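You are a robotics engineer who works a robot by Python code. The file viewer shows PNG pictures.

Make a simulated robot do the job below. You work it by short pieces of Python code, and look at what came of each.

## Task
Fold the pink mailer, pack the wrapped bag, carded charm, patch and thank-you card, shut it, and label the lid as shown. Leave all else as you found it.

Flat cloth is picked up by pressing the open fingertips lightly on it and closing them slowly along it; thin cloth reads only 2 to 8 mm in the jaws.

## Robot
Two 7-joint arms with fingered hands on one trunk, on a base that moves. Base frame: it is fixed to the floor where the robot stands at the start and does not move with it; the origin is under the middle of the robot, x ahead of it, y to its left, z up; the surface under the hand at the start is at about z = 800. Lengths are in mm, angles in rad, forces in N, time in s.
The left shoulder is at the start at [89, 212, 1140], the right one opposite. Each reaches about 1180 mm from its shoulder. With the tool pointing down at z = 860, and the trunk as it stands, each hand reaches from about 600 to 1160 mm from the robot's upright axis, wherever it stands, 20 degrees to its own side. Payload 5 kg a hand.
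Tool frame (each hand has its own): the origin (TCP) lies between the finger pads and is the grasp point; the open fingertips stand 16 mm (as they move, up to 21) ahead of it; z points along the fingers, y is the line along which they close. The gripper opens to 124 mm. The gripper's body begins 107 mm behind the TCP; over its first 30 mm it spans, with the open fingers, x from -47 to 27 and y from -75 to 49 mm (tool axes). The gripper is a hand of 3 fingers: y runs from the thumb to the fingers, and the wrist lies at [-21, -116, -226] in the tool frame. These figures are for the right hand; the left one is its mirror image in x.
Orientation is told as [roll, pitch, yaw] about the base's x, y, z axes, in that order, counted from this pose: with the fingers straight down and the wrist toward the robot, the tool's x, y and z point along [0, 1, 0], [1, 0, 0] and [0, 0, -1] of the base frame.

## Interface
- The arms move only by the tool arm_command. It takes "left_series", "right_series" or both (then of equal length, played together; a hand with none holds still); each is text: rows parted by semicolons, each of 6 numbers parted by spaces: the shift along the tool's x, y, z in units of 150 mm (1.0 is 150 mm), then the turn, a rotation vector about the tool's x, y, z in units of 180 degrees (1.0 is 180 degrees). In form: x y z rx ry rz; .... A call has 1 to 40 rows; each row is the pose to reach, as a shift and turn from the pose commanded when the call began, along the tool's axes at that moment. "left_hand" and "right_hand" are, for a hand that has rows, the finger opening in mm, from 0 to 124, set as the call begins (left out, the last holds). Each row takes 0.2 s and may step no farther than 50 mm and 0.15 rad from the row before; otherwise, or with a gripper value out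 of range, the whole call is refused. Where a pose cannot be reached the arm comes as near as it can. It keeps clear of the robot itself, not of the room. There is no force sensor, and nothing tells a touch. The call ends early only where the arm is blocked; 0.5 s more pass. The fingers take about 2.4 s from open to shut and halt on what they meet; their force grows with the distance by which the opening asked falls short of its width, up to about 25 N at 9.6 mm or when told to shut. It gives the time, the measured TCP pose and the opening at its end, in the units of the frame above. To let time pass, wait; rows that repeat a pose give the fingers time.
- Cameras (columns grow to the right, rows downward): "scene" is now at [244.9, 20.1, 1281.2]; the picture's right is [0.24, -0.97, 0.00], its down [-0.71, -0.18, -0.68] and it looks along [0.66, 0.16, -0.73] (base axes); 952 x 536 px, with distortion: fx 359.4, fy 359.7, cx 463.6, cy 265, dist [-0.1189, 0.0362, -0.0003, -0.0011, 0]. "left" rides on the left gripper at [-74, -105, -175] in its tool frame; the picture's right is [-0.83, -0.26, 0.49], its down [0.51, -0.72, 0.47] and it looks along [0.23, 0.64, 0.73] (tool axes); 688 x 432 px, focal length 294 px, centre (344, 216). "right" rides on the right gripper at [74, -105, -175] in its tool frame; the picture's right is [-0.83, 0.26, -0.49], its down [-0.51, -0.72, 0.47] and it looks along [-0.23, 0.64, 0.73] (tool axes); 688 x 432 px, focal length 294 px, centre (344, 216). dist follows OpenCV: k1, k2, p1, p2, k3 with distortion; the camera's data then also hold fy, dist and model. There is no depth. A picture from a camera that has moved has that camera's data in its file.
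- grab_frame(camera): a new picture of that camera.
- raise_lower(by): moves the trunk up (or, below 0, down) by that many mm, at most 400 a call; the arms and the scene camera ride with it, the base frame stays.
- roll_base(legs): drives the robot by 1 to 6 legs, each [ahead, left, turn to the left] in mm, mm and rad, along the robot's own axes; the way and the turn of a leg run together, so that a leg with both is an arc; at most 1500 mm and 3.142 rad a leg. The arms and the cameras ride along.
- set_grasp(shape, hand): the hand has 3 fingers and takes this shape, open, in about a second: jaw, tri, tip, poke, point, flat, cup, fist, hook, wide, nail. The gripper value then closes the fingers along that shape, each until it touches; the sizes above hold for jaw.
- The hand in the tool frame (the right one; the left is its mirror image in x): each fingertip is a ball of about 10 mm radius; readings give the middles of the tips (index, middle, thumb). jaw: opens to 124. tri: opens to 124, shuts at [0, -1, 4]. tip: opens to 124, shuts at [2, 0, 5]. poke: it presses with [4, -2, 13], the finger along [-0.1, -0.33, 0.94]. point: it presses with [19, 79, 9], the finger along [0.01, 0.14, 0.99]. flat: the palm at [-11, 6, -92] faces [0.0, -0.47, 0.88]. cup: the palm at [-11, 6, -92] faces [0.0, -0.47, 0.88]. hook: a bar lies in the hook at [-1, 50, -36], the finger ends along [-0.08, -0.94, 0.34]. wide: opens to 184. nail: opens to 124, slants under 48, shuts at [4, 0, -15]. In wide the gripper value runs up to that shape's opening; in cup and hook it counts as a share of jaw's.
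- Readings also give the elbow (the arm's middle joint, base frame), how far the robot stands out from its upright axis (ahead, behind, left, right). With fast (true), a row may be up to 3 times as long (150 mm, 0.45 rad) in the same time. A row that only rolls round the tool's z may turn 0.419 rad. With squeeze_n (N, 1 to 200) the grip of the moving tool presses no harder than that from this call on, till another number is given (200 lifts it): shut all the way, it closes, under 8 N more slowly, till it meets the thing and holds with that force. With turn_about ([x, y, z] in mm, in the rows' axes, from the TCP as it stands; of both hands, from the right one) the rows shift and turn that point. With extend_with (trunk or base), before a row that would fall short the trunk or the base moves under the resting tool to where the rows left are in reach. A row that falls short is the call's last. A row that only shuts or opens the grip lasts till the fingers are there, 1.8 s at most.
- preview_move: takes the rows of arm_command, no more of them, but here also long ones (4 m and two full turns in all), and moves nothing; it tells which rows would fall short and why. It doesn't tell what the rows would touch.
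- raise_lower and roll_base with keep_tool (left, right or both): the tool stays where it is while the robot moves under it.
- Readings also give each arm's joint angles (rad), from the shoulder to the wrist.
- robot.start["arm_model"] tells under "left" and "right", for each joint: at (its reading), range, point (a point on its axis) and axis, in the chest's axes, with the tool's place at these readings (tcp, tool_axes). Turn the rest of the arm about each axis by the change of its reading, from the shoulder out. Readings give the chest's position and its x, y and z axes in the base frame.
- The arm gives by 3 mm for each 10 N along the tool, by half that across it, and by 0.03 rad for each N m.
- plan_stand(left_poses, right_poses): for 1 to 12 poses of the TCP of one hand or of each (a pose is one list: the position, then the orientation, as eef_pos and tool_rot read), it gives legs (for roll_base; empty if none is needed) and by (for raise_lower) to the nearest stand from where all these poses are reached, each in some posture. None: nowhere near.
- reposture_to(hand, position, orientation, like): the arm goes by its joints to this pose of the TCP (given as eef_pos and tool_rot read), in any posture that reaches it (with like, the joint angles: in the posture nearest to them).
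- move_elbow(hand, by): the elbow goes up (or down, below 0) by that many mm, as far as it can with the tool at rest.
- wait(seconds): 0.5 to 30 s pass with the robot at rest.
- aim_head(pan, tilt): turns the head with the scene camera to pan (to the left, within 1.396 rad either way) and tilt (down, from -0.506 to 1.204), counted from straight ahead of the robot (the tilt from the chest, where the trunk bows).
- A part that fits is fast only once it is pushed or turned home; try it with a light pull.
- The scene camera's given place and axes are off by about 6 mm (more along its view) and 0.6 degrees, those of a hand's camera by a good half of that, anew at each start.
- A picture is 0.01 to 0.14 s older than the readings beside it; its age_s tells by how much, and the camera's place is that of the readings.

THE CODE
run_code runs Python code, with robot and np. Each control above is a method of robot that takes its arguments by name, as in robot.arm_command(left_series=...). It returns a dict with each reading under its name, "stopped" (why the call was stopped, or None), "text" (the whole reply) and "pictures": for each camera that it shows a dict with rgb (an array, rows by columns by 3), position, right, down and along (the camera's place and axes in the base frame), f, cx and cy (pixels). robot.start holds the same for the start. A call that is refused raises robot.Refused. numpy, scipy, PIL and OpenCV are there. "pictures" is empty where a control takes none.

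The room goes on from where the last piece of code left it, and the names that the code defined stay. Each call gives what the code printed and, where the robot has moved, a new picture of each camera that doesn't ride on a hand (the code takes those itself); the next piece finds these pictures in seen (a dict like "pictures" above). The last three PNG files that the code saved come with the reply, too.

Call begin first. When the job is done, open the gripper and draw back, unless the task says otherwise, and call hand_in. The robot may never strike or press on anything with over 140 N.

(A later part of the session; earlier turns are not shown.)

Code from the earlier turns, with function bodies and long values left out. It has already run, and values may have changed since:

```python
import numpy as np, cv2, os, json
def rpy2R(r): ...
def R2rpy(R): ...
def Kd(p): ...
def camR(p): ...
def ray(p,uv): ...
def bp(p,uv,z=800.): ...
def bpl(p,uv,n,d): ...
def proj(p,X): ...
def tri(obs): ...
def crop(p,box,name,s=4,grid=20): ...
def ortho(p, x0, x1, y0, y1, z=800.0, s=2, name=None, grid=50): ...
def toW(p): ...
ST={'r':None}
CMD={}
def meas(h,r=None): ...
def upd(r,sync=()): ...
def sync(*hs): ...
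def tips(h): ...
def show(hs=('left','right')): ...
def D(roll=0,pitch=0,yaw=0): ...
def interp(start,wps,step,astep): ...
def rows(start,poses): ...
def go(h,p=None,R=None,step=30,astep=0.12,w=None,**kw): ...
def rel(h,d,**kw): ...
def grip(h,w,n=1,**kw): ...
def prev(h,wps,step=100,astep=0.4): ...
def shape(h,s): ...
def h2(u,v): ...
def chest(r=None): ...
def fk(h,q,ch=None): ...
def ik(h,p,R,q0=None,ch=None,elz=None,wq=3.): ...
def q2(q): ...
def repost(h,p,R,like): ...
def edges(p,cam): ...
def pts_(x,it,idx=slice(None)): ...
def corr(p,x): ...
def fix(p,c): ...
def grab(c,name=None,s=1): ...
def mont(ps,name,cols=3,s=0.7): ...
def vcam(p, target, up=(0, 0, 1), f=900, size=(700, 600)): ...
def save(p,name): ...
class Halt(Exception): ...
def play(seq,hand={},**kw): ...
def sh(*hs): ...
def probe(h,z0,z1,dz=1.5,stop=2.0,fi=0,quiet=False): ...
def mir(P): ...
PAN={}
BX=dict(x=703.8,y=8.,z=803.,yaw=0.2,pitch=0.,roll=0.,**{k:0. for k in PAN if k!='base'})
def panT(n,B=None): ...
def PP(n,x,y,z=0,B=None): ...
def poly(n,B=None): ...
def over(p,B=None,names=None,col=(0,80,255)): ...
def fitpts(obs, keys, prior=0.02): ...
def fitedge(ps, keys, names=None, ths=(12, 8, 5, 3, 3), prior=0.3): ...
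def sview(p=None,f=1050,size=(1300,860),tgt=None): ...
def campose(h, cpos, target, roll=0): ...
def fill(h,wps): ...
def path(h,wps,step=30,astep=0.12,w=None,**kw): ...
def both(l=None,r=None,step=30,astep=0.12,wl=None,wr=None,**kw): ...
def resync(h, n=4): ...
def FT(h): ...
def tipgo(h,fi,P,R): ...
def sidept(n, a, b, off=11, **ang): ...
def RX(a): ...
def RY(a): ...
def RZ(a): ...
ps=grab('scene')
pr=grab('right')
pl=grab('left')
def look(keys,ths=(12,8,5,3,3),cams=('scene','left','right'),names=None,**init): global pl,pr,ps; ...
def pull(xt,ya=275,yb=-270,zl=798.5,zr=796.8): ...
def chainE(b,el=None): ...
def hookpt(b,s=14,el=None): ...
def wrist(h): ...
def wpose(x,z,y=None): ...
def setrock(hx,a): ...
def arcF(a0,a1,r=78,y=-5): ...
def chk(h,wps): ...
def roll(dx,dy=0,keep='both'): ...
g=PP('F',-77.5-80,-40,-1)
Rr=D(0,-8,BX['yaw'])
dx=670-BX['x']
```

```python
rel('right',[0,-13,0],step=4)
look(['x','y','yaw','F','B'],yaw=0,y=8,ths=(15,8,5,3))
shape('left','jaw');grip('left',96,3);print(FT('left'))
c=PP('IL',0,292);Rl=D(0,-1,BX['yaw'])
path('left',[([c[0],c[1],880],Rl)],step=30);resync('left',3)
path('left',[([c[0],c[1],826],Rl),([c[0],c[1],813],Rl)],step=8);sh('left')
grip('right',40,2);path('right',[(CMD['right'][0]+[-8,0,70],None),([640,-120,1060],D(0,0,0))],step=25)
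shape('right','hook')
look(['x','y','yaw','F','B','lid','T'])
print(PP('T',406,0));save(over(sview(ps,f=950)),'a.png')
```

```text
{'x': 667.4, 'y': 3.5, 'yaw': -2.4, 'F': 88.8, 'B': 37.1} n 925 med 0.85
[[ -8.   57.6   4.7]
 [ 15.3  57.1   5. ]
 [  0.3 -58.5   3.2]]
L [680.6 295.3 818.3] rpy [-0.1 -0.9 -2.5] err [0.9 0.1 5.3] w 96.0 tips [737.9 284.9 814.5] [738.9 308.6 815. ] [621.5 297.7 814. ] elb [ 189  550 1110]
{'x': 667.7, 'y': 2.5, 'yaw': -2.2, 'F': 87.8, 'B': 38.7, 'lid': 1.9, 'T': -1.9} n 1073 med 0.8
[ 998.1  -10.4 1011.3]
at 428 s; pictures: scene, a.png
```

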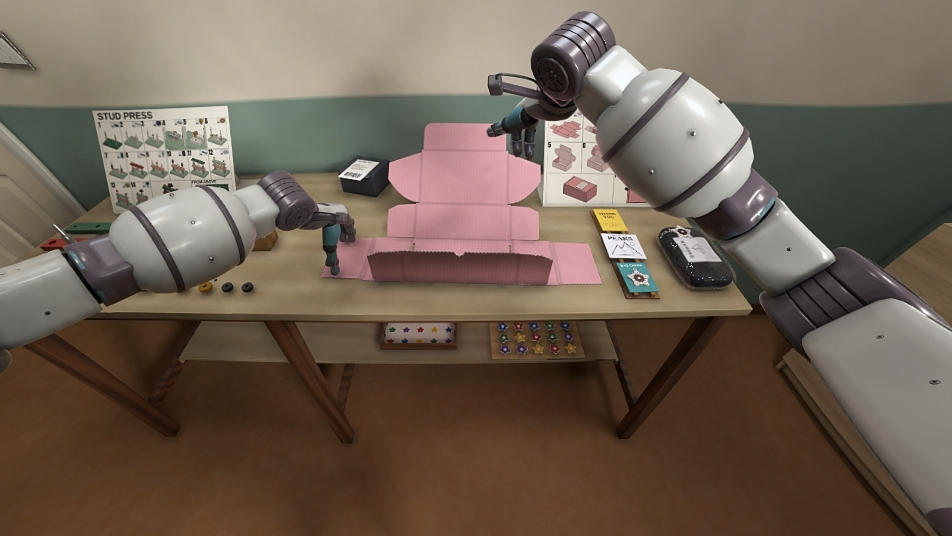

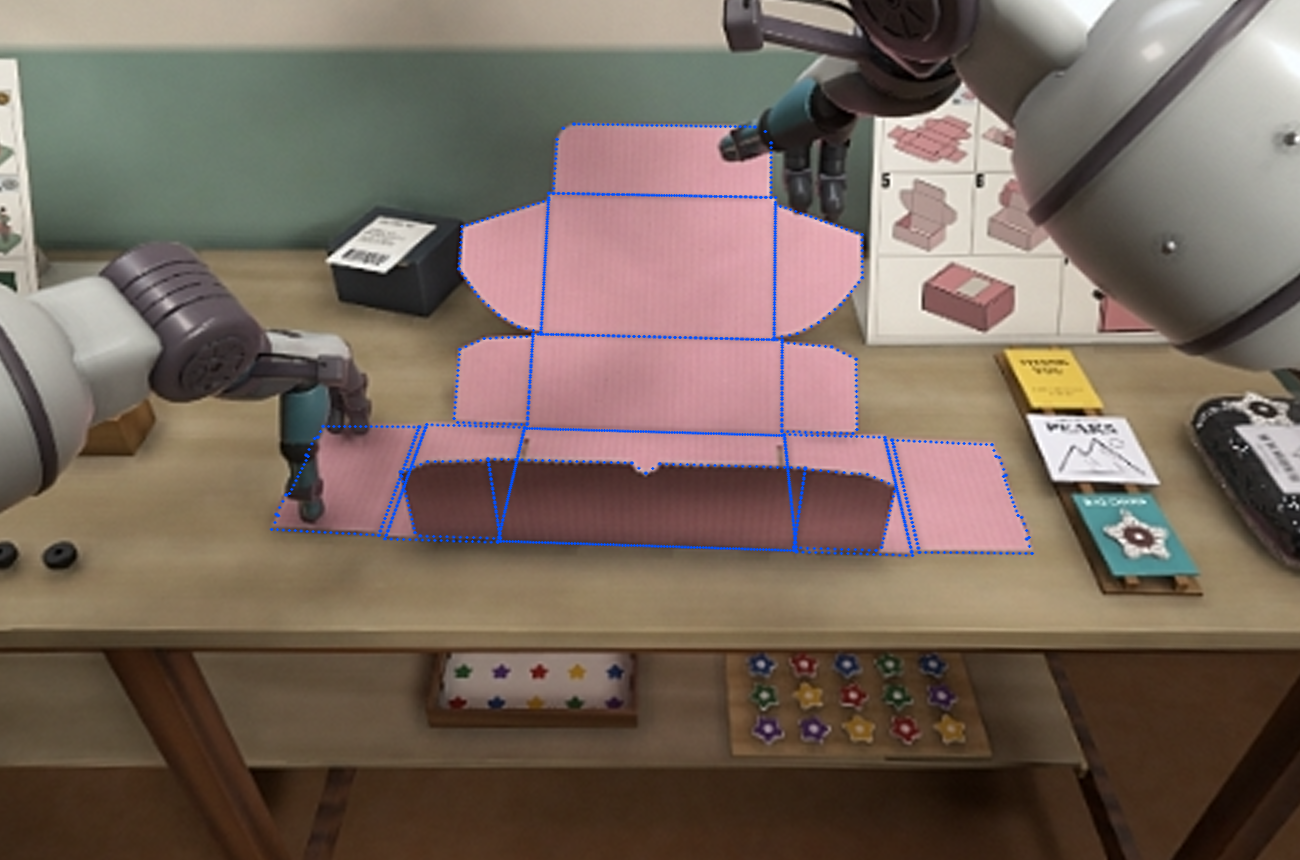

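```python
rel('left',[0,0,7]);roll(105);rel('left',[0,0,-7],step=4);resync('right',2);sh()
def arcB(b0,b1,rest):
    out=[]
    for b in np.linspace(b0,b1,int(abs(b1-b0)/3)+2):
        el=np.clip((b-rest)/42*22,0,22)
        out.append(tipgo('right',0,PP('T',406-np.interp(b,[40,70,130],[14,18,22]),10,-12,chainE(b,el)),D(0,np.interp(b,[40,90,135],[0,3,12]),np.interp(b,[40,85,135],[-2,0,35]))))
    return out
E=PP('T',406,10);Rr=D(0,0,-2)
pre=[tipgo('right',0,E+[-100,-20,90],Rr),tipgo('right',0,E+[28,0,50],Rr),tipgo('right',0,E+[28,0,-18],Rr)]
w=pre+arcB(38,135,38)[::3]
print(prev('right',w,step=200))
```

```text
base [-89.   -0.8   0. ] 0.305 None
L [679.2 295.6 819.3] rpy [ 0.2 -0.9 -2.5] err [-0.5  0.3  6.3] w 96.6 tips [735.8 285.2 815.3] [738.4 308.  816. ] [620.  298.5 815.6] elb [ 230  605 1115]
R [ 639.3 -121.5 1058.8] rpy [ 0.2 -0.1 -0.1] err [-0.1  0.1  0.1] w 40.1 tips [ 680.7 -109.8 1079.5] [ 686.  -136.5 1070.8] [ 699.5  -60.  1110.8] elb [ 337 -486 1074]
every row is in reach
right fingertips at the last pose, as now bent (base frame): [[467.0, 170.0, 977.0], [490.0, 157.0, 968.0], [442.0, 219.0, 1004.0]]
at 433 s; pictures: scene
```

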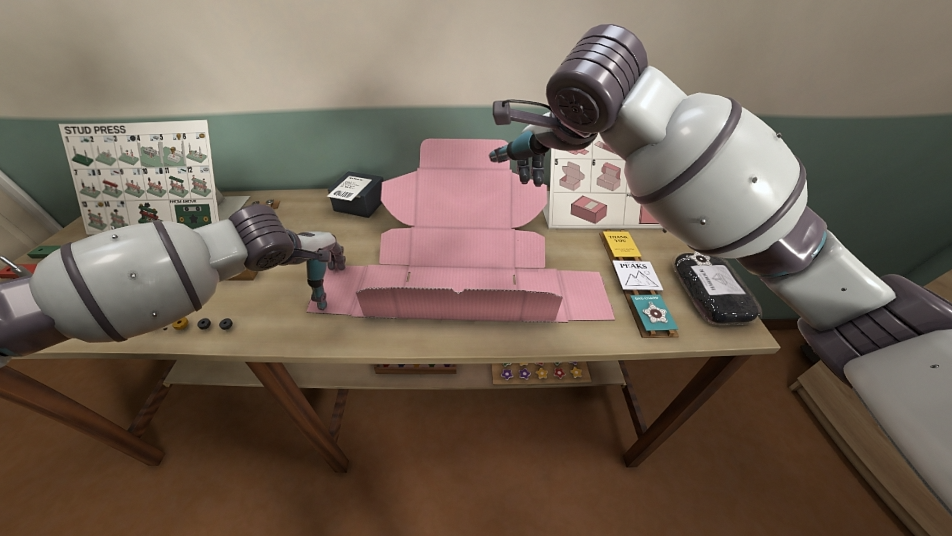

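```python
path('right',pre,step=30);path('right',arcB(38,65,38),step=14);sh()
look(['x','y','yaw','B','lid','T'],B=65,lid=10,T=3,ths=(20,12,8,5,3));print(PP('T',406,10))
v=over(vcam(ps,[700,0,900],f=650))
path('right',arcB(65,92,40),step=14);sh()
look(['x','y','yaw','B','lid','T'],B=92,lid=16,T=4,ths=(20,12,8,5,3));print(PP('T',406,10))
mont([v,over(vcam(ps,[700,0,900],f=650))],'a.png',2,1)
```

```text
L [679.8 295.2 819.5] rpy [ 0.  -1.  -2.5] err [-0.  -0.1  6.5] w 96.9 tips [736.3 284.8 815.6] [738.5 308.7 815.6] [620.1 297.6 814.2] elb [ 229  605 1116]
R [ 806.1   -5.9 1072.8] rpy [-0.   1.1 -0.9] err [-1.  -0.1 -3.2] w 40.1 tips [ 848.1    5.3 1092.6] [ 852.8  -19.8 1084. ] [ 868.3   54.9 1123.3] elb [ 429 -326 1118]
{'x': 669.2, 'y': 2.9, 'yaw': -2.2, 'B': 67.3, 'lid': 6.9, 'T': 11.0} n 840 med 0.79
[ 832.6    6.5 1116.9]
L [680.8 295.4 817.6] rpy [-0.1 -0.9 -2.5] err [1.  0.1 4.6] w 97.9 tips [737.3 285.  813.6] [740.1 308.  813.5] [621.1 297.8 812.4] elb [ 229  605 1116]
R [ 642.3   -3.2 1085.8] rpy [-0.1  3.2  5. ] err [-0.6  0.   0.4] w 39.9 tips [ 683.6   12.4 1104. ] [ 690.6  -12.2 1095.3] [ 699.7   63.9 1133.9] elb [ 404 -393 1104]
{'x': 667.2, 'y': 2.6, 'yaw': -2.2, 'B': 95.7, 'lid': 11.7, 'T': 1.1} n 970 med 1.05
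[ 664.9   12.7 1119. ]
at 446 s; pictures: scene, a.png
```

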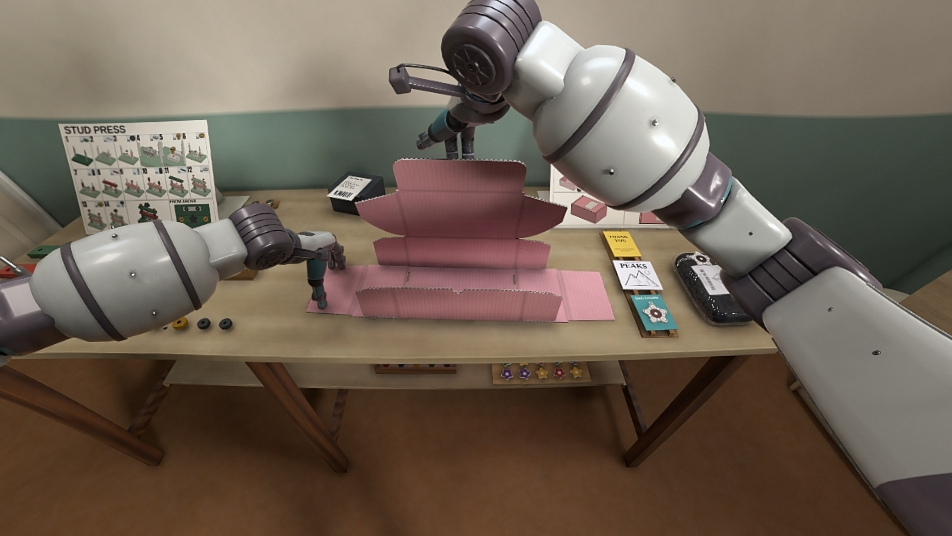

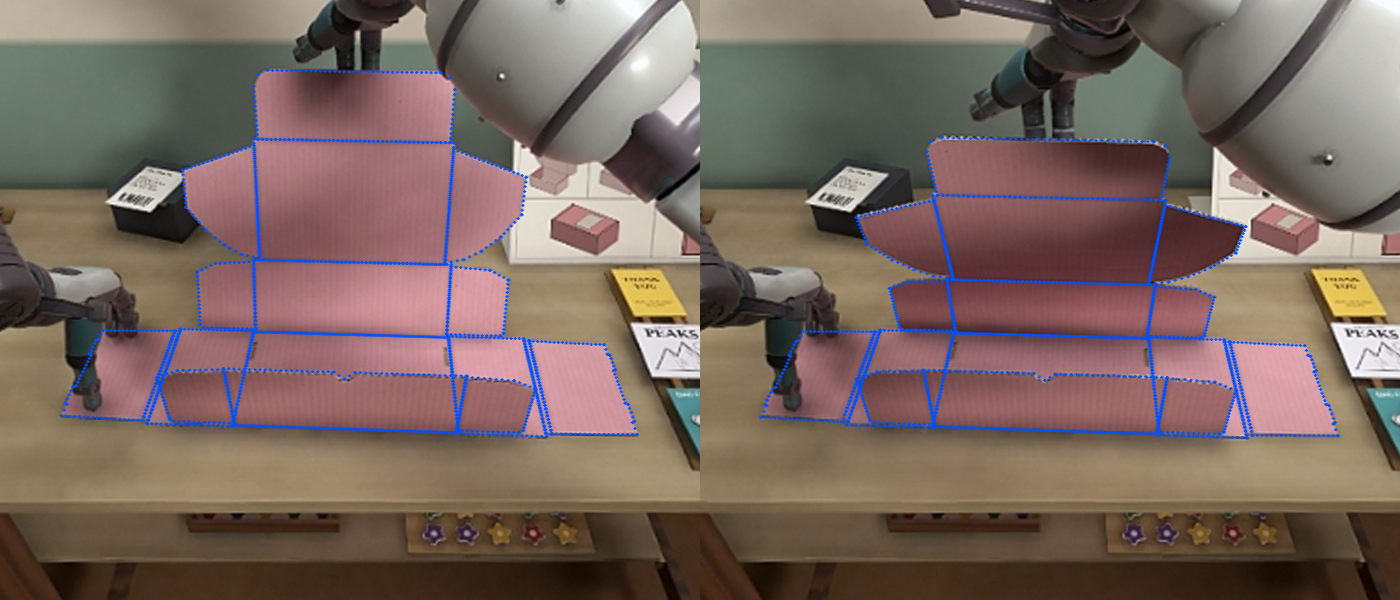

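```python
path('right',arcB(92,116,40),step=14);sh()
look(['x','y','yaw','B','lid','T'],B=120,lid=12,T=3,ths=(20,12,8,5,3));print(PP('T',406,10))
v=over(vcam(ps,[640,0,900],f=650))
path('right',arcB(116,125,40),step=14);sh()
look(['x','y','yaw','B','lid','T'],B=129,lid=12,T=3,ths=(12,8,5,3));print(PP('T',406,10))
mont([v,over(vcam(ps,[640,0,900],f=650)),over(pl),over(pr)],'a.png',2,1)
```

```text
L [680.8 295.7 817.4] rpy [ 0.1 -0.7 -2.5] err [1.  0.4 4.4] w 97.9 tips [737.3 285.3 813.2] [740.1 308.3 813.1] [621.1 298.1 812.4] elb [ 231  602 1117]
R [ 531.  -10. 1035.] rpy [-0.1  8.1 21.9] err [ 1.   0.9 -1.3] w 40.4 tips [ 567.2   17.5 1049.5] [ 580.4   -4.3 1040.4] [ 569.9   72.4 1077.6] elb [ 368 -450 1088]
{'x': 667.2, 'y': 2.1, 'yaw': -2.3, 'B': 117.2, 'lid': 21.7, 'T': -15.7} n 927 med 0.94
[ 542.9   17.1 1054.7]
L [680.7 295.1 817.6] rpy [-0.1 -0.9 -2.8] err [ 0.9 -0.2  4.6] w 97.9 tips [737.2 284.4 813.6] [739.4 307.8 813.6] [621.  297.8 812.3] elb [ 230  603 1114]
R [ 497.3  -12.3 1004.7] rpy [ 0.1  9.7 28.1] err [ 0.6  1.4 -1.6] w 40.4 tips [ 531.4   18.2 1017.4] [ 545.9   -1.3 1008.7] [ 528.2   74.2 1045.6] elb [ 351 -464 1072]
{'x': 667.8, 'y': 1.7, 'yaw': -2.4, 'B': 125.6, 'lid': 16.8, 'T': 0.8} n 969 med 0.72
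[ 505.3   18.5 1021.2]
at 450 s; pictures: scene, a.png
```

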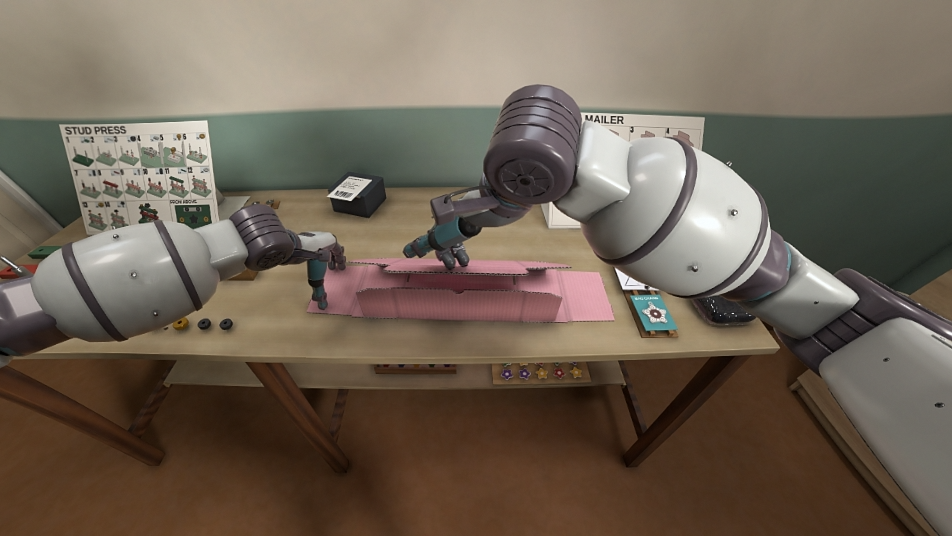

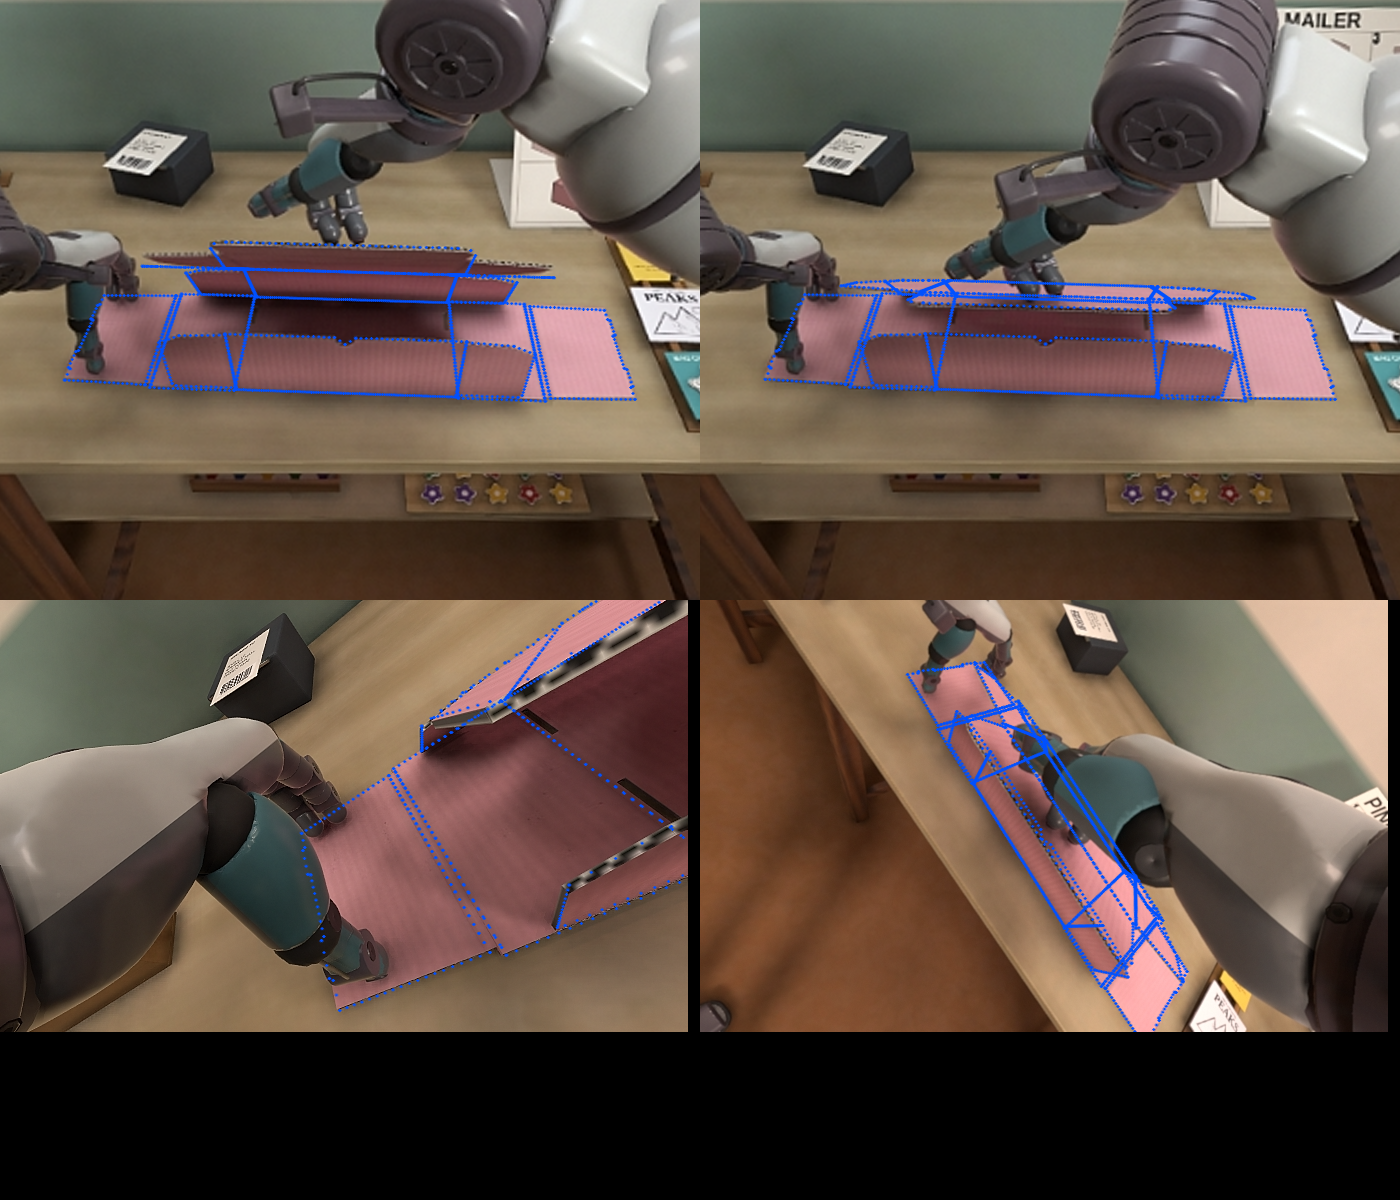

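```python
path('right',arcB(125,131.5,40),step=10)
look(['x','y','yaw','B','lid','T'],B=132,lid=16,T=2,ths=(8,5,3));print(PP('T',406,10))
path('right',arcB(131.5,88,89.5),step=16);sh('right')
path('right',[(CMD['right'][0]+[30,0,0],None)],step=10)
look(['x','y','yaw','B','lid','T'],B=90,lid=2,T=0,ths=(25,15,8,5,3));print(PP('T',406,10))
mont([over(vcam(ps,[700,0,920],f=650)),over(pl)],'a.png',2,1)
```

```text
{'x': 668.1, 'y': 2.4, 'yaw': -2.3, 'B': 132.0, 'lid': 16.6, 'T': 1.2} n 847 med 0.81
[483.   20.  993.4]
R [ 728.    -5.3 1092.4] rpy [-0.2  3.2  2.4] err [ 1.5 -0.5 -1.1] w 39.8 tips [ 770.9    8.1 1110. ] [ 775.8  -16.5 1101.9] [ 788.3   59.3 1140.4] elb [ 422 -378 1140]
{'x': 669.1, 'y': 1.3, 'yaw': -2.3, 'B': 100.2, 'lid': -38.0, 'T': 57.1} n 737 med 0.93
[ 761.5    7.6 1101.3]
at 460 s; pictures: scene, a.png
```

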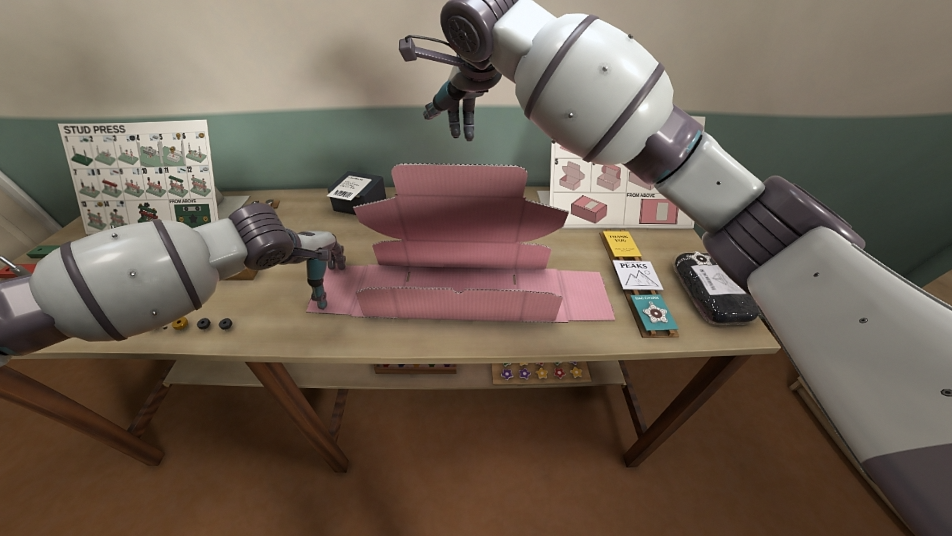

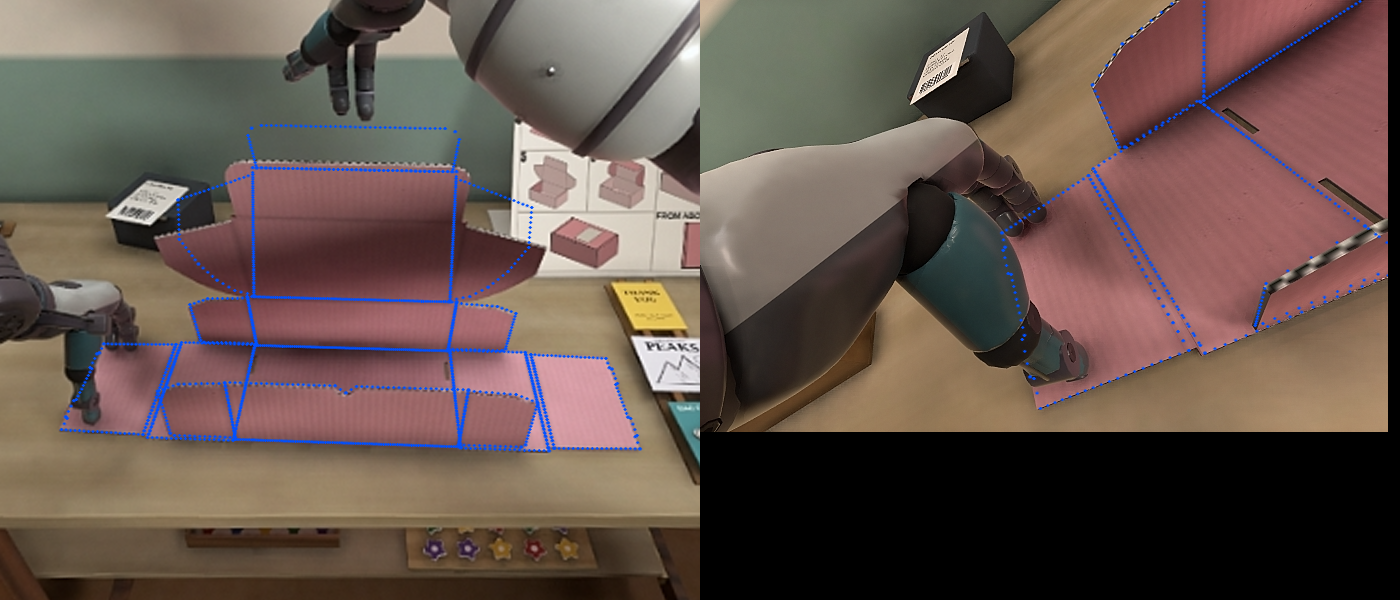

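```python
look(['B','lid','T'],B=100,lid=8,T=2,ths=(15,8,5,3));print(PP('T',406,10))
path('right',[(CMD['right'][0]+[0,0,70],None),([560,-40,1160],D(0,-25,25)),([560,-60,1060],D(0,-45,25))],step=35)
shape('right','poke')
def inpt(b,l,d=130,y=-20): return PP('lid',175+d,y,10.5,dict(BX,B=b,lid=l))
Rr=D(0,-50,25)
path('right',[tipgo('right',0,inpt(108,8),Rr)]+[tipgo('right',0,inpt(b,np.interp(b,[72,100],[-8,BX['lid']])),Rr) for b in np.arange(100,71,-4)],step=14);sh()
look(['x','y','yaw','B','lid','T'],B=72,lid=-8,T=0,ths=(15,8,5,3))
v=over(vcam(ps,[700,0,920],f=650))
path('right',[tipgo('right',0,inpt(b,np.interp(b,[72,100],[-8,4])),Rr) for b in np.arange(76,105,4)],step=10)
look(['x','y','yaw','B','lid','T'],B=93,lid=0,T=0,ths=(15,8,5,3))
mont([v,over(vcam(ps,[700,0,920],f=650))],'a.png',2,1)
```

```text
{'B': 100.2, 'lid': 8.4, 'T': 2.8} n 726 med 0.83
[ 652.7   11.9 1115.7]
L [680.6 295.5 817.1] rpy [ 0.  -1.  -2.6] err [0.8 0.2 4.1] w 93.4 tips [737.1 284.9 813.2] [738.9 308.2 813.2] [620.3 297.2 812.9] elb [ 229  604 1113]
R [ 816.7  -33.1 1011.7] rpy [ -0.2 -49.8  25.4] err [ 1.4 -0.1 -2.1] w 0.0 tips [ 818.1  -27.5 1009.4] [ 780.7  -65.1 1045.3] [ 776.7  -41.9 1041.1] elb [ 303 -474  991]
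{'x': 668.4, 'y': 2.8, 'yaw': -2.6, 'B': 67.3, 'lid': 2.8, 'T': -2.6} n 675 med 0.68
{'x': 668.0, 'y': 3.8, 'yaw': -2.5, 'B': 80.9, 'lid': -0.7, 'T': -162.2} n 656 med 0.78
at 473 s; pictures: scene, a.png
```

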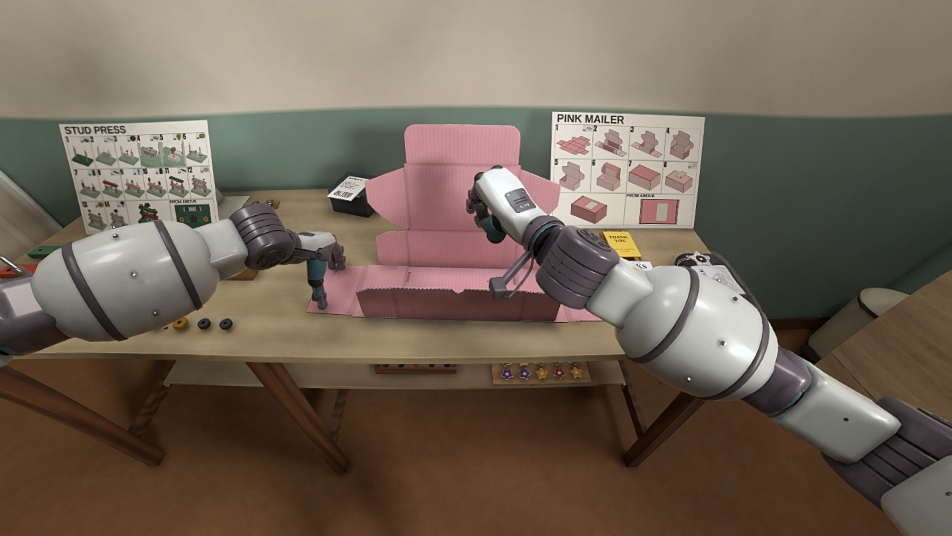

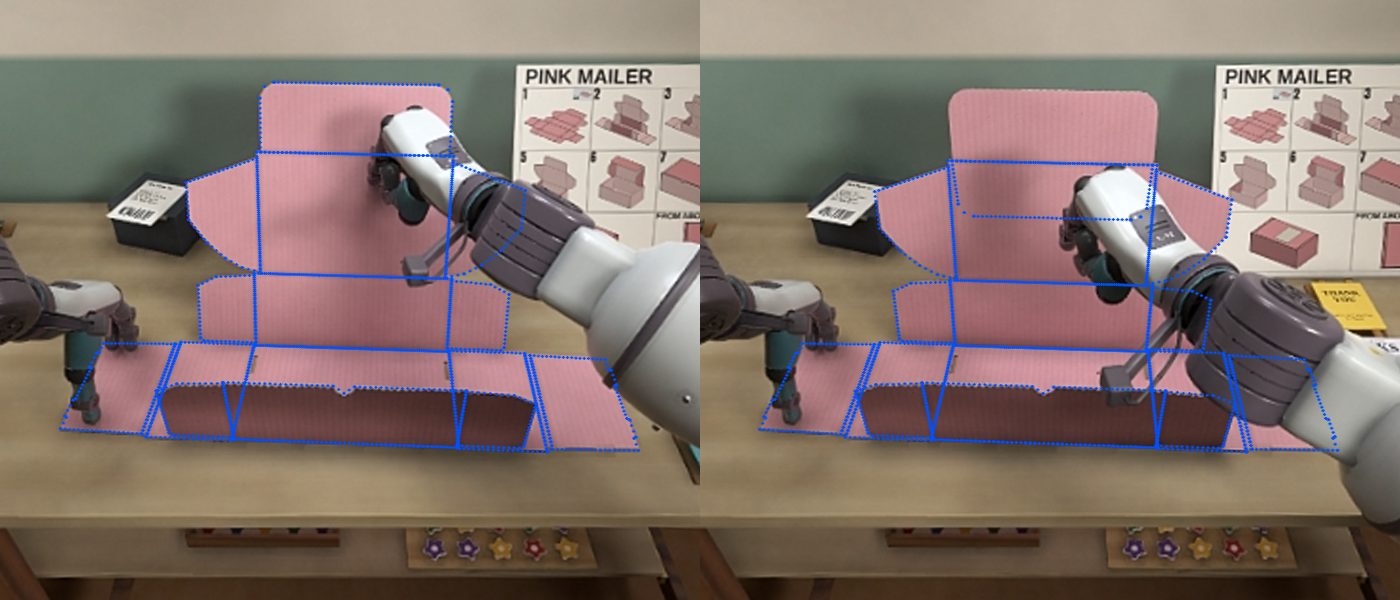

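```python
helper8=r'''
def _cap(a,b,ra,rb,n,name): return [(name,np.array(a)+(np.array(b)-np.array(a))*t,ra+(rb-ra)*t) for t in np.linspace(0,1,n)]
BODY=_cap((-5,30,-104),(-10,-55,-152),22,30,5,'palm')+_cap((-12,-70,-170),(-21,-116,-226),36,55,3,'wrist')+_cap((74,-105,-175),(20,-85,-180),22,12,3,'cam')
def handmodel(shape,F=None):
    if shape=='poke':
        I=[(4,3,4),(4,10,-14),(6,20,-41),(8,34,-96)];M=[(-13,-4,-51),(-14,10,-40),(-15,43,-38),(-16,38,-96)];T=[(19,1,-43),(15,-15,-37),(3,-48,-60),(0,-32,-105)]
    elif shape=='nail':
        I=[F[0],F[0]+[0,20,-8],F[0]+[2,30,-38],(8,34,-96)];M=[(-13,-4,-56),(-14,8,-36),(-15,40,-36),(-16,38,-96)];T=[F[2],F[2]+[0,-24,-7],(0,-48+(F[2][1]+34)*.4,-60),(0,-32,-105)]
    elif shape=='wide':
        I=[F[0],F[0]+[0,-3,-22],F[0]+[0,-17,-48],(8,34,-96)];M=[F[1],F[1]+[0,-3,-22],F[1]+[0,-17,-48],(-16,38,-96)];T=[F[2],F[2]+[0,22,-10],(0,-52,-62),(0,-32,-105)]
    else:
        k=F[0][1]
        I=[F[0],(8,k*.75+17,-17),(8,k*.5+28,-44),(8,34,-96)];M=[F[1],(-16,k*.75+17,-17),(-16,k*.5+28,-44),(-16,38,-96)];T=[F[2],(0,-k*.75-14,-20),(0,-k*.35-30,-58),(0,-32,-105)]
    S=list(BODY)
    for nm,C,rs in (('i',I,(10,11,12,14)),('m',M,(10,11,12,14)),('t',T,(10,12,16,20))):
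        for j in range(3): S+=_cap(C[j],C[j+1],rs[j],rs[j+1],3 if j<2 else 4,nm+str(j))[(1 if j else 0):]
    return S
def spheres(h,pose,shape=None,F=None):
    shape=shape or ST['r'][h+'_shape'];m=np.array([1 if h=='right' else -1,1,1])
    F=(FT(h) if F is None else np.array(F))*m
    S=handmodel(shape,F)
    return [s[0] for s in S],pose[0]+(np.array([s[1] for s in S])*m)@pose[1].T,np.array([s[2] for s in S])
OBS={'table':([500,-700,700],[1120,1500,800]),'rack':([540,-458,800],[905,-358,832]),'bag':([555,-645,800],[805,-505,862]),'sheet':([896,-660,800],[1090,-232,1110]),'printer':([945,225,800],[1110,410,895]),'wall':([1120,-2000,0],[1200,2000,3000]),'left':([540,480,800],[1000,1200,875])}
def pdist(X,n,B):
    R,t=panT(n,B);L=(X-t)@R;c=np.array(PAN[n][3],'f4')
    d=np.array([max(0,-cv2.pointPolygonTest(c,(float(a),float(b)),True)) for a,b,_ in L])
    return np.hypot(d,L[:,2])-1.5
def clear(h,poses,Bs=None,skip=(),shape=None,F=None,other=None,lim=12,arm=True):
    best={};q=None
    for i,pose in enumerate(poses):
        B=Bs[i] if Bs else BX
        nm,X,r=spheres(h,pose,shape,F);nm=list(nm)
        if arm and (i%3==0 or i==len(poses)-1):
            q,e,pts=ik(h,pose[0],pose[1],q)
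            if e>3: best[('IK','')]=(-e,i)
            ex=[(pts[5]+(pts[3]-pts[5])*t,rr) for t,rr in ((.15,50),(.3,72),(.45,78),(.6,62),(.8,50),(1,60))]
            X=np.vstack([X,[a for a,b in ex]]);r=np.r_[r,[b for a,b in ex]];nm+=['fore']*len(ex)
        ds={n:pdist(X,n,B)-r for n in PAN}
        for n,(lo,hi) in OBS.items(): ds[n]=np.linalg.norm(np.maximum(0,np.maximum(np.array(lo)-X,X-np.array(hi))),axis=1)-r
        if other is not None:
            o='left' if h=='right' else 'right';_,Y,ry=spheres(o,other if isinstance(other,tuple) else other[i])
            ds['other']=(np.linalg.norm(X[:,None]-Y[None],axis=2)-ry[None]).min(1)-r
        for n,d in ds.items():
            for j in np.where(d<lim)[0]:
                if (nm[j],n) in skip or n in skip: continue
                k=(nm[j],n)
                if k not in best or d[j]<best[k][0]: best[k]=(d[j],i)
    print(h,'clear:',', '.join('%s/%s %.0f@%d'%(k[0],k[1],v[0],v[1]) for k,v in sorted(best.items(),key=lambda kv:kv[1][0])[:12]) or 'ok','of',len(poses))
'''
open('helper8.py','w').write(helper8); exec(helper8)
look(['x','y','yaw','B','lid','F'],T=0,lid=0,B=81,ths=(8,5,3))
PK={'right':np.array([4,3,4.]),'left':np.array([-4,3,4.])}
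def earpath(h,ear,angs,r=58,zc=50,wall=None):
    s=1 if ear[2]=='L' else -1;fr=ear[1]=='F';P=[];Bs=[]
    for a in angs:
        B=dict(BX,**{ear:a});
        p=PP(ear,(-1 if fr else 1)*(77.5+zc),s*(125+r),-12,B)
        if fr: yaw=np.interp(a,[0,90,135],[45,75,88]);pit=np.interp(a,[0,90],[-45,-40])
        else: yaw=np.interp(a,[0,60,135],[105,98,92]);pit=np.interp(a,[10,70],[-52,-40])
        R=D(0,pit,-s*yaw+BX['yaw']);P.append((p-R@PK[h],R));Bs.append(dict(BX,**{ear:max(a,BX[ear])}))
    return P,Bs
for h,ear in (('right','eFR'),('right','eBR'),('left','eFL'),('left','eBL')):
    P,Bs=earpath(h,ear,np.arange(-12,136,7.))
    old=dict(BX)
    if ear[1]=='B':
        for b in Bs: b['eF'+ear[2]]=90
    print(ear);clear(h,P,Bs,shape='poke',F=np.zeros((3,3)),skip=[('i0',ear)])
```

```text
{'x': 668.3, 'y': 4.0, 'yaw': -2.5, 'B': 80.7, 'lid': -0.1, 'F': 87.3} n 718 med 0.73
eFR
right clear: i1/eFR 7@21, m1/eFR 8@2, m0/eFR 12@2 of 22
eBR
right clear: IK/ -9@3, wrist/sheet -8@0, i1/eBR -1@2, m1/eBR 1@21, m2/WR 6@6, m0/eBR 7@21, m1/WR 7@6, wrist/rack 8@0 of 22
eFL
left clear: i1/eFL 7@21, m1/eFL 8@2, m0/eFL 12@2 of 22
eBL
left clear: IK/ -4@6, i1/eBL -1@2, m1/eBL 1@21, wrist/printer 5@0, m2/WL 6@6, m0/eBL 7@21, m1/WL 7@6, wrist/left 8@3 of 22
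at 473 s; pictures: none, as the robot has not moved
```

```python
both([(CMD['left'][0]+[0,0,25],None),(CMD['left'][0]+[0,0,150],None)],[([620,-150,1050],D(0,-40,35)),([560,-300,980],D(0,-40,40))],step=35)
roll(45);resync('left',2);resync('right',2)
def holdbase(h,x=0,y=35,w=124,z=812.5,yaw=88):
    s=1 if h=='left' else -1
    R=D(0,-1,-s*yaw+BX['yaw']);c=PP('base',x,y)
    wp=[([c[0],c[1],max(CMD[h][0][2],950)],R),([c[0],c[1],830],R)]
    clear(h,interp(CMD[h],wp,30,.3),skip=['base'],arm=False)
    path(h,wp,w=w,step=30);go(h,[c[0],c[1],z],step=7);sh(h)
holdbase('left',x=-5,y=45)
look(['x','y','yaw','B','F'],ths=(8,5,3))
P,Bs=earpath('right','eFR',np.arange(-14,134,7.))
clear('right',P,Bs,skip=[('i0','eFR')],other=CMD['left'])
path('right',[(P[0][0]+[-30,-20,30],P[0][1]),P[0]],step=30);sh('right')
path('right',P[1:9],step=10);sh()
look(['x','y','yaw','F','eFR'],eFR=42,ths=(15,8,5,3))
mont([over(vcam(ps,[640,-80,850],f=1000)),over(pl)],'a.png',2,1)
```

```text
base [-48.7  -1.9   0. ] 0.308 None
left clear: ok of 14
L [666.5  48.7 818. ] rpy [  0.3  -1.4 -90.4] err [ 1.3 -0.4  5.5] w 116.6 tips [657.1 -22.3 815.7] [680.8 -22.7 815.6] [666.9 120.7 814.3] elb [ 380  488 1071]
{'x': 668.3, 'y': 3.0, 'yaw': -2.3, 'B': 80.6, 'F': 87.1} n 1349 med 0.78
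right clear: i1/eFR 7@21, m1/eFR 7@2, m0/eFR 11@2 of 22
R [ 553.9 -179.   852.8] rpy [  0.  -45.1  42.9] err [-0.9 -1.7  1.4] w 0.0 tips [ 553.4 -173.3  850.2] [ 531.4 -218.4  890.1] [ 520.3 -197.8  885.4] elb [ 130 -665 1116]
L [666.8  48.4 818.5] rpy [  0.2  -1.4 -90.2] err [ 1.6 -0.8  6. ] w 111.9 tips [657.6 -22.7 816.2] [682.7 -23.1 815.2] [665.3 116.2 814. ] elb [ 383  491 1072]
R [ 612.6 -178.1  855.4] rpy [ -0.1 -42.7  56.6] err [ 0.7 -0.8  1.1] w 0.0 tips [ 609.3 -173.1  852.4] [ 600.9 -220.3  894.5] [ 585.1 -203.1  889.5] elb [ 208 -650 1153]
{'x': 666.4, 'y': 4.1, 'yaw': -2.1, 'F': 94.0, 'eFR': 34.6} n 1159 med 1.06
at 491 s; pictures: scene, a.png
```

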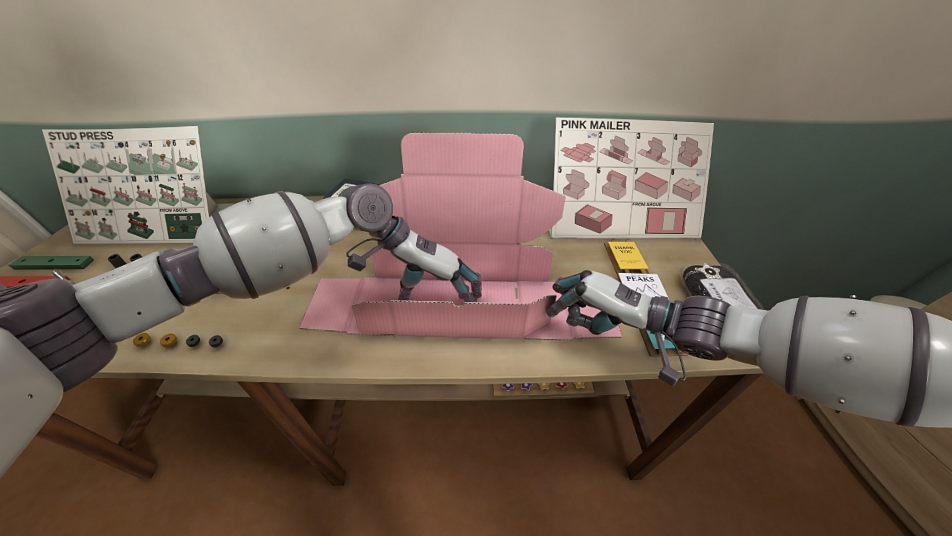

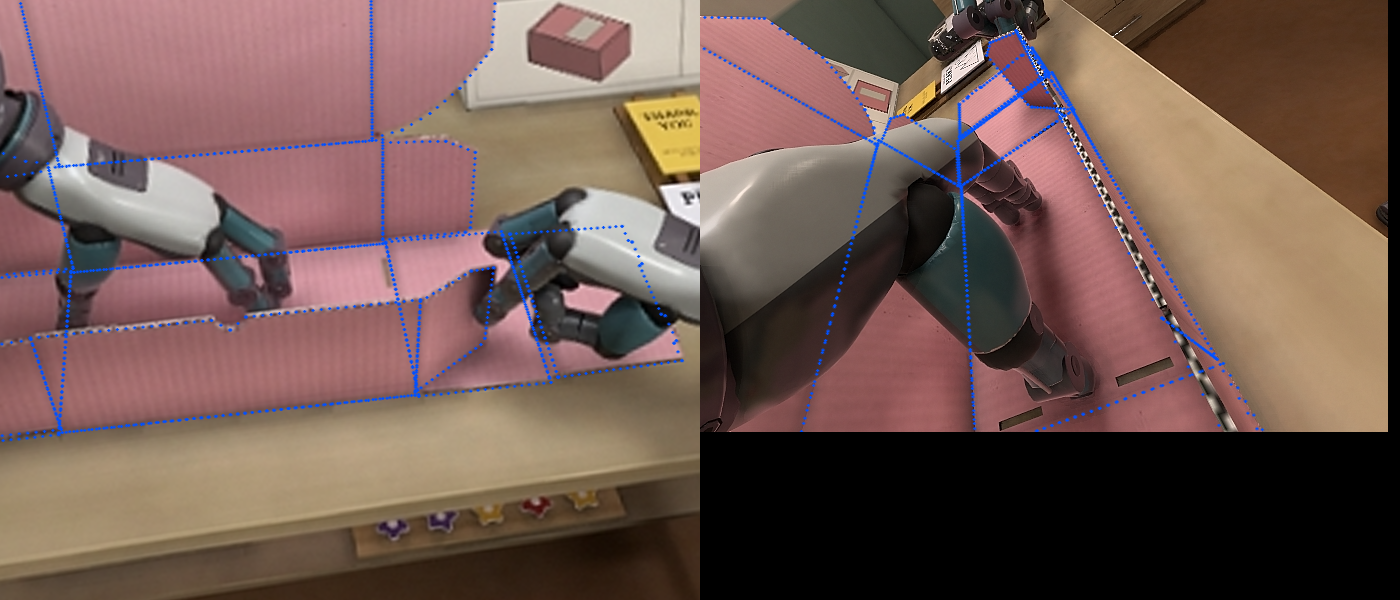

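```python
BX['F']=90
P,Bs=earpath('right','eFR',np.arange(42,127,7.))
path('right',P[:8],step=10);look(['x','y','yaw','F','eFR'],eFR=91,ths=(15,8,5,3))
BX['F']=89
P,Bs=earpath('right','eFR',np.arange(98,127,7.))
path('right',P,step=8);sh();look(['x','y','yaw','F','eFR'],eFR=126,ths=(15,8,5,3))
v=over(vcam(ps,[640,-80,850],f=1000))
P,Bs=earpath('right','eFR',np.arange(119,62,-7.))
path('right',P,step=10);look(['x','y','yaw','F','eFR'],eFR=88,ths=(20,12,8,5,3))
mont([v,over(vcam(ps,[640,-80,850],f=1000))],'a.png',2,1)
```

```text
{'x': 668.2, 'y': 4.0, 'yaw': -2.1, 'F': 90.5, 'eFR': 79.3} n 1097 med 0.96
L [667.4  48.8 816.9] rpy [  0.3  -1.1 -90.2] err [ 2.2 -0.3  4.4] w 112.0 tips [658.1 -22.2 814.3] [683.2 -22.6 813.3] [665.9 116.7 812.6] elb [ 386  487 1070]
R [ 643.6 -103.4  853.6] rpy [ -0.1 -40.   83.3] err [ 0.1 -2.4 -0.5] w 0.0 tips [ 636.7 -109.   848.1] [ 652.4 -144.5  894.6] [ 630.5 -136.4  889.4] elb [ 347 -568 1196]
{'x': 667.1, 'y': 3.4, 'yaw': -1.9, 'F': 88.3, 'eFR': 118.3} n 1033 med 0.94
{'x': 668.0, 'y': 4.3, 'yaw': -2.1, 'F': 86.0, 'eFR': 83.5} n 1080 med 0.81
at 503 s; pictures: scene, a.png
```

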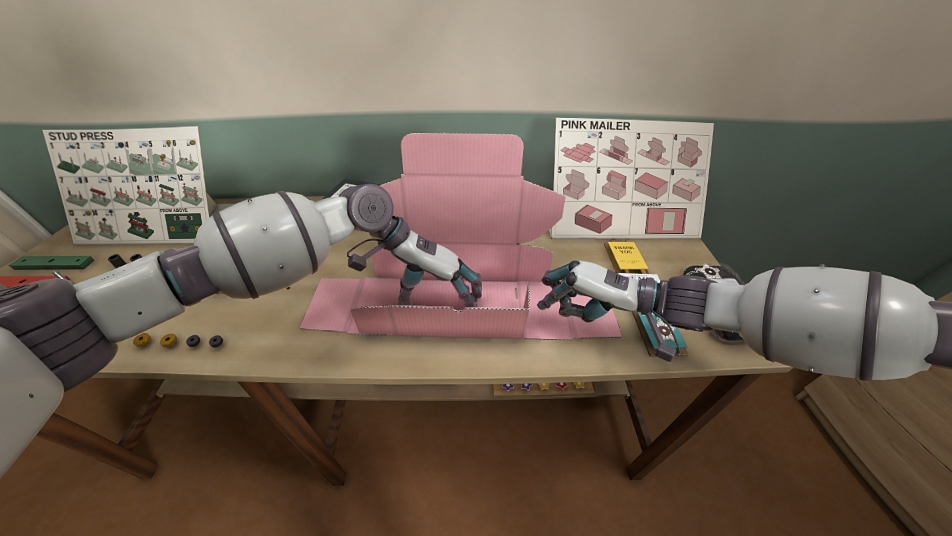

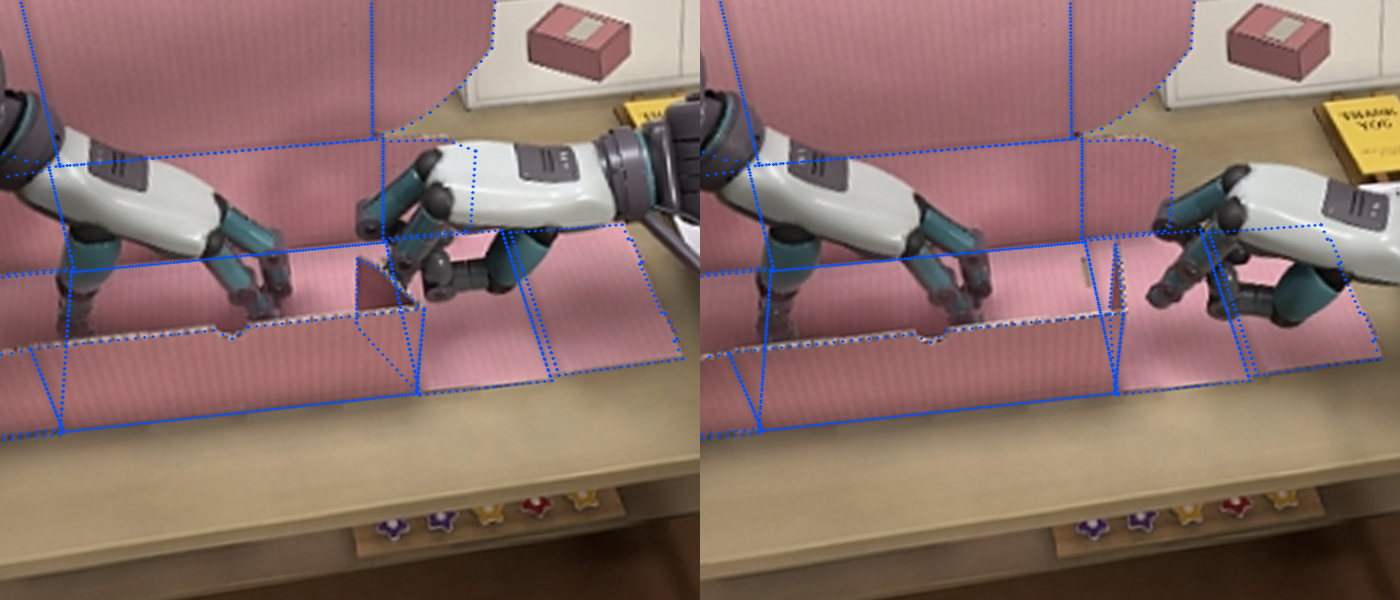

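```python
BX['F']=88
P,Bs=earpath('right','eFR',list(np.arange(77,134,7.))+[135])
path('right',P,step=10);look(['eFR'],eFR=127,ths=(15,8,5,3))
P,Bs=earpath('right','eFR',np.arange(126,68,-7.))
path('right',P,step=10);look(['x','y','yaw','F','B','eFR'],eFR=92,ths=(15,8,5,3))
def earpath(h,ear,angs,r=58,zc=50,wall=None):
    s=1 if ear[2]=='L' else -1;fr=ear[1]=='F';P=[];Bs=[]
    for a in angs:
        B=dict(BX,**{ear:a})
        if not fr: B['B']=float(np.interp(a,[0,30,90,135],[BX['B'],92,90,87]))
        p=PP(ear,(-1 if fr else 1)*(77.5+zc),s*(125+r),-12,B)
        if fr: yaw=np.interp(a,[0,90,135],[45,75,88]);pit=np.interp(a,[0,90],[-45,-40])
        else: yaw=np.interp(a,[0,60,135],[98,95,95]);pit=np.interp(a,[10,70],[-50,-42])
        R=D(0,pit,-s*yaw+BX['yaw']);P.append((p-R@PK[h],R));Bs.append(dict(B,**{ear:max(a-8*(a>8),BX[ear])}))
    return P,Bs
P,Bs=earpath('right','eBR',np.arange(-12,136,7.))
pre=[(CMD['right'][0]+[0,-50,0],None),(P[0][0]+[-40,-70,10],P[0][1]),(P[0][0]+[0,-50,0],P[0][1]),P[0]]
clear('right',interp(CMD['right'],fill('right',pre),15,.2),other=CMD['left'])
clear('right',P,Bs,skip=[('i0','eBR')],other=CMD['left'])
print(prev('right',fill('right',pre)+P[::3],step=200))
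```

```text
{'eFR': 133.3} n 958 med 1.2
{'x': 668.0, 'y': 3.1, 'yaw': -2.0, 'F': 83.3, 'B': 81.3, 'eFR': 95.8} n 1119 med 0.78
right clear: wrist/bag -5@13, i1/eBR 8@19, i0/eBR 10@19, t0/eBR 11@19 of 20
right clear: i1/eBR -9@3, m1/eBR -6@21, m0/eBR -2@21, m2/WR 4@8, m1/WR 6@7, palm/WR 7@21, t0/eBR 11@0 of 22
every row is in reach
right fingertips at the last pose, as now bent (base frame): [[689.0, 124.0, 854.0], [722.0, 89.0, 896.0], [700.0, 85.0, 890.0]]
at 514 s; pictures: scene
```

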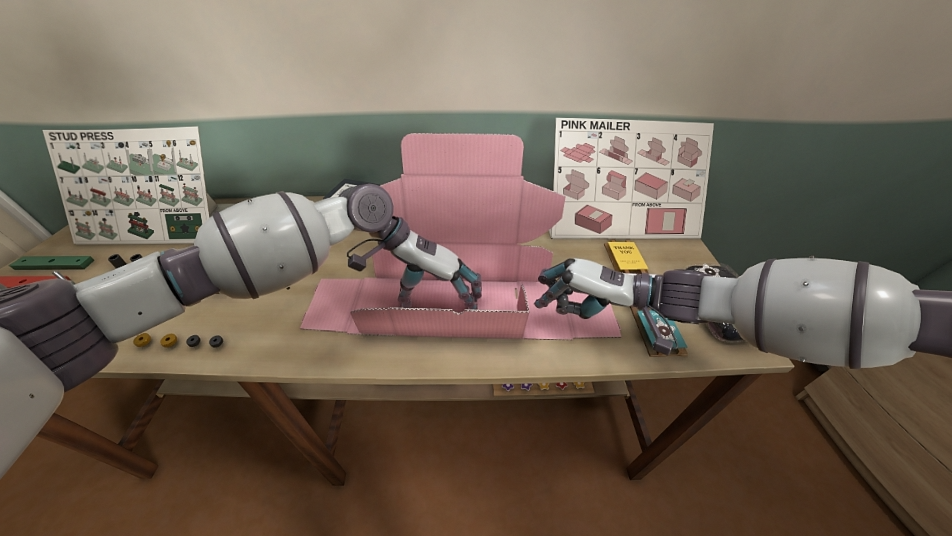

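```python
pre=[(CMD['right'][0]+[0,-30,15],None),(P[0][0]+[-70,-42,25],P[0][1]),(P[0][0]+[0,-42,22],P[0][1]),(P[0][0]+[0,-12,4],P[0][1]),P[0]]
clear('right',interp(CMD['right'],fill('right',pre),15,.2),other=CMD['left'])
path('right',pre,step=20);sh('right')
path('right',P[1:9],step=9);sh()
look(['x','y','yaw','B','eBR','lid'],eBR=36,B=92,ths=(15,8,5,3))
mont([over(vcam(ps,[700,-80,880],f=1000)),over(pr)],'a.png',2,1)
```

```text
right clear: i1/eBR 8@17, i0/eBR 10@16, t0/eBR 11@17 of 18
R [ 773.4 -185.8  848.4] rpy [  0.3 -49.9  95.8] err [-1.3 -1.4  0.3] w 0.0 tips [ 767.8 -183.3  847. ] [ 791.9 -230.3  881.9] [ 769.6 -228.   877.4] elb [ 432 -433 1118]
L [666.3  49.4 816.3] rpy [  0.2  -1.3 -90.6] err [1.1 0.3 3.8] w 111.2 tips [656.5 -21.6 813.8] [680.1 -23.2 814.6] [667.4 117.9 813.2] elb [ 381  487 1074]
R [ 710.6 -178.   853.2] rpy [  0.  -45.4  93.6] err [-0.1  0.   1.4] w 0.0 tips [ 705.1 -175.4  851.5] [ 726.9 -220.6  890.3] [ 703.8 -217.3  885.6] elb [ 391 -514 1173]
{'x': 662.4, 'y': 5.5, 'yaw': -5.2, 'B': 96.2, 'eBR': 28.0, 'lid': -7.3} n 935 med 0.84
at 523 s; pictures: scene, a.png
```

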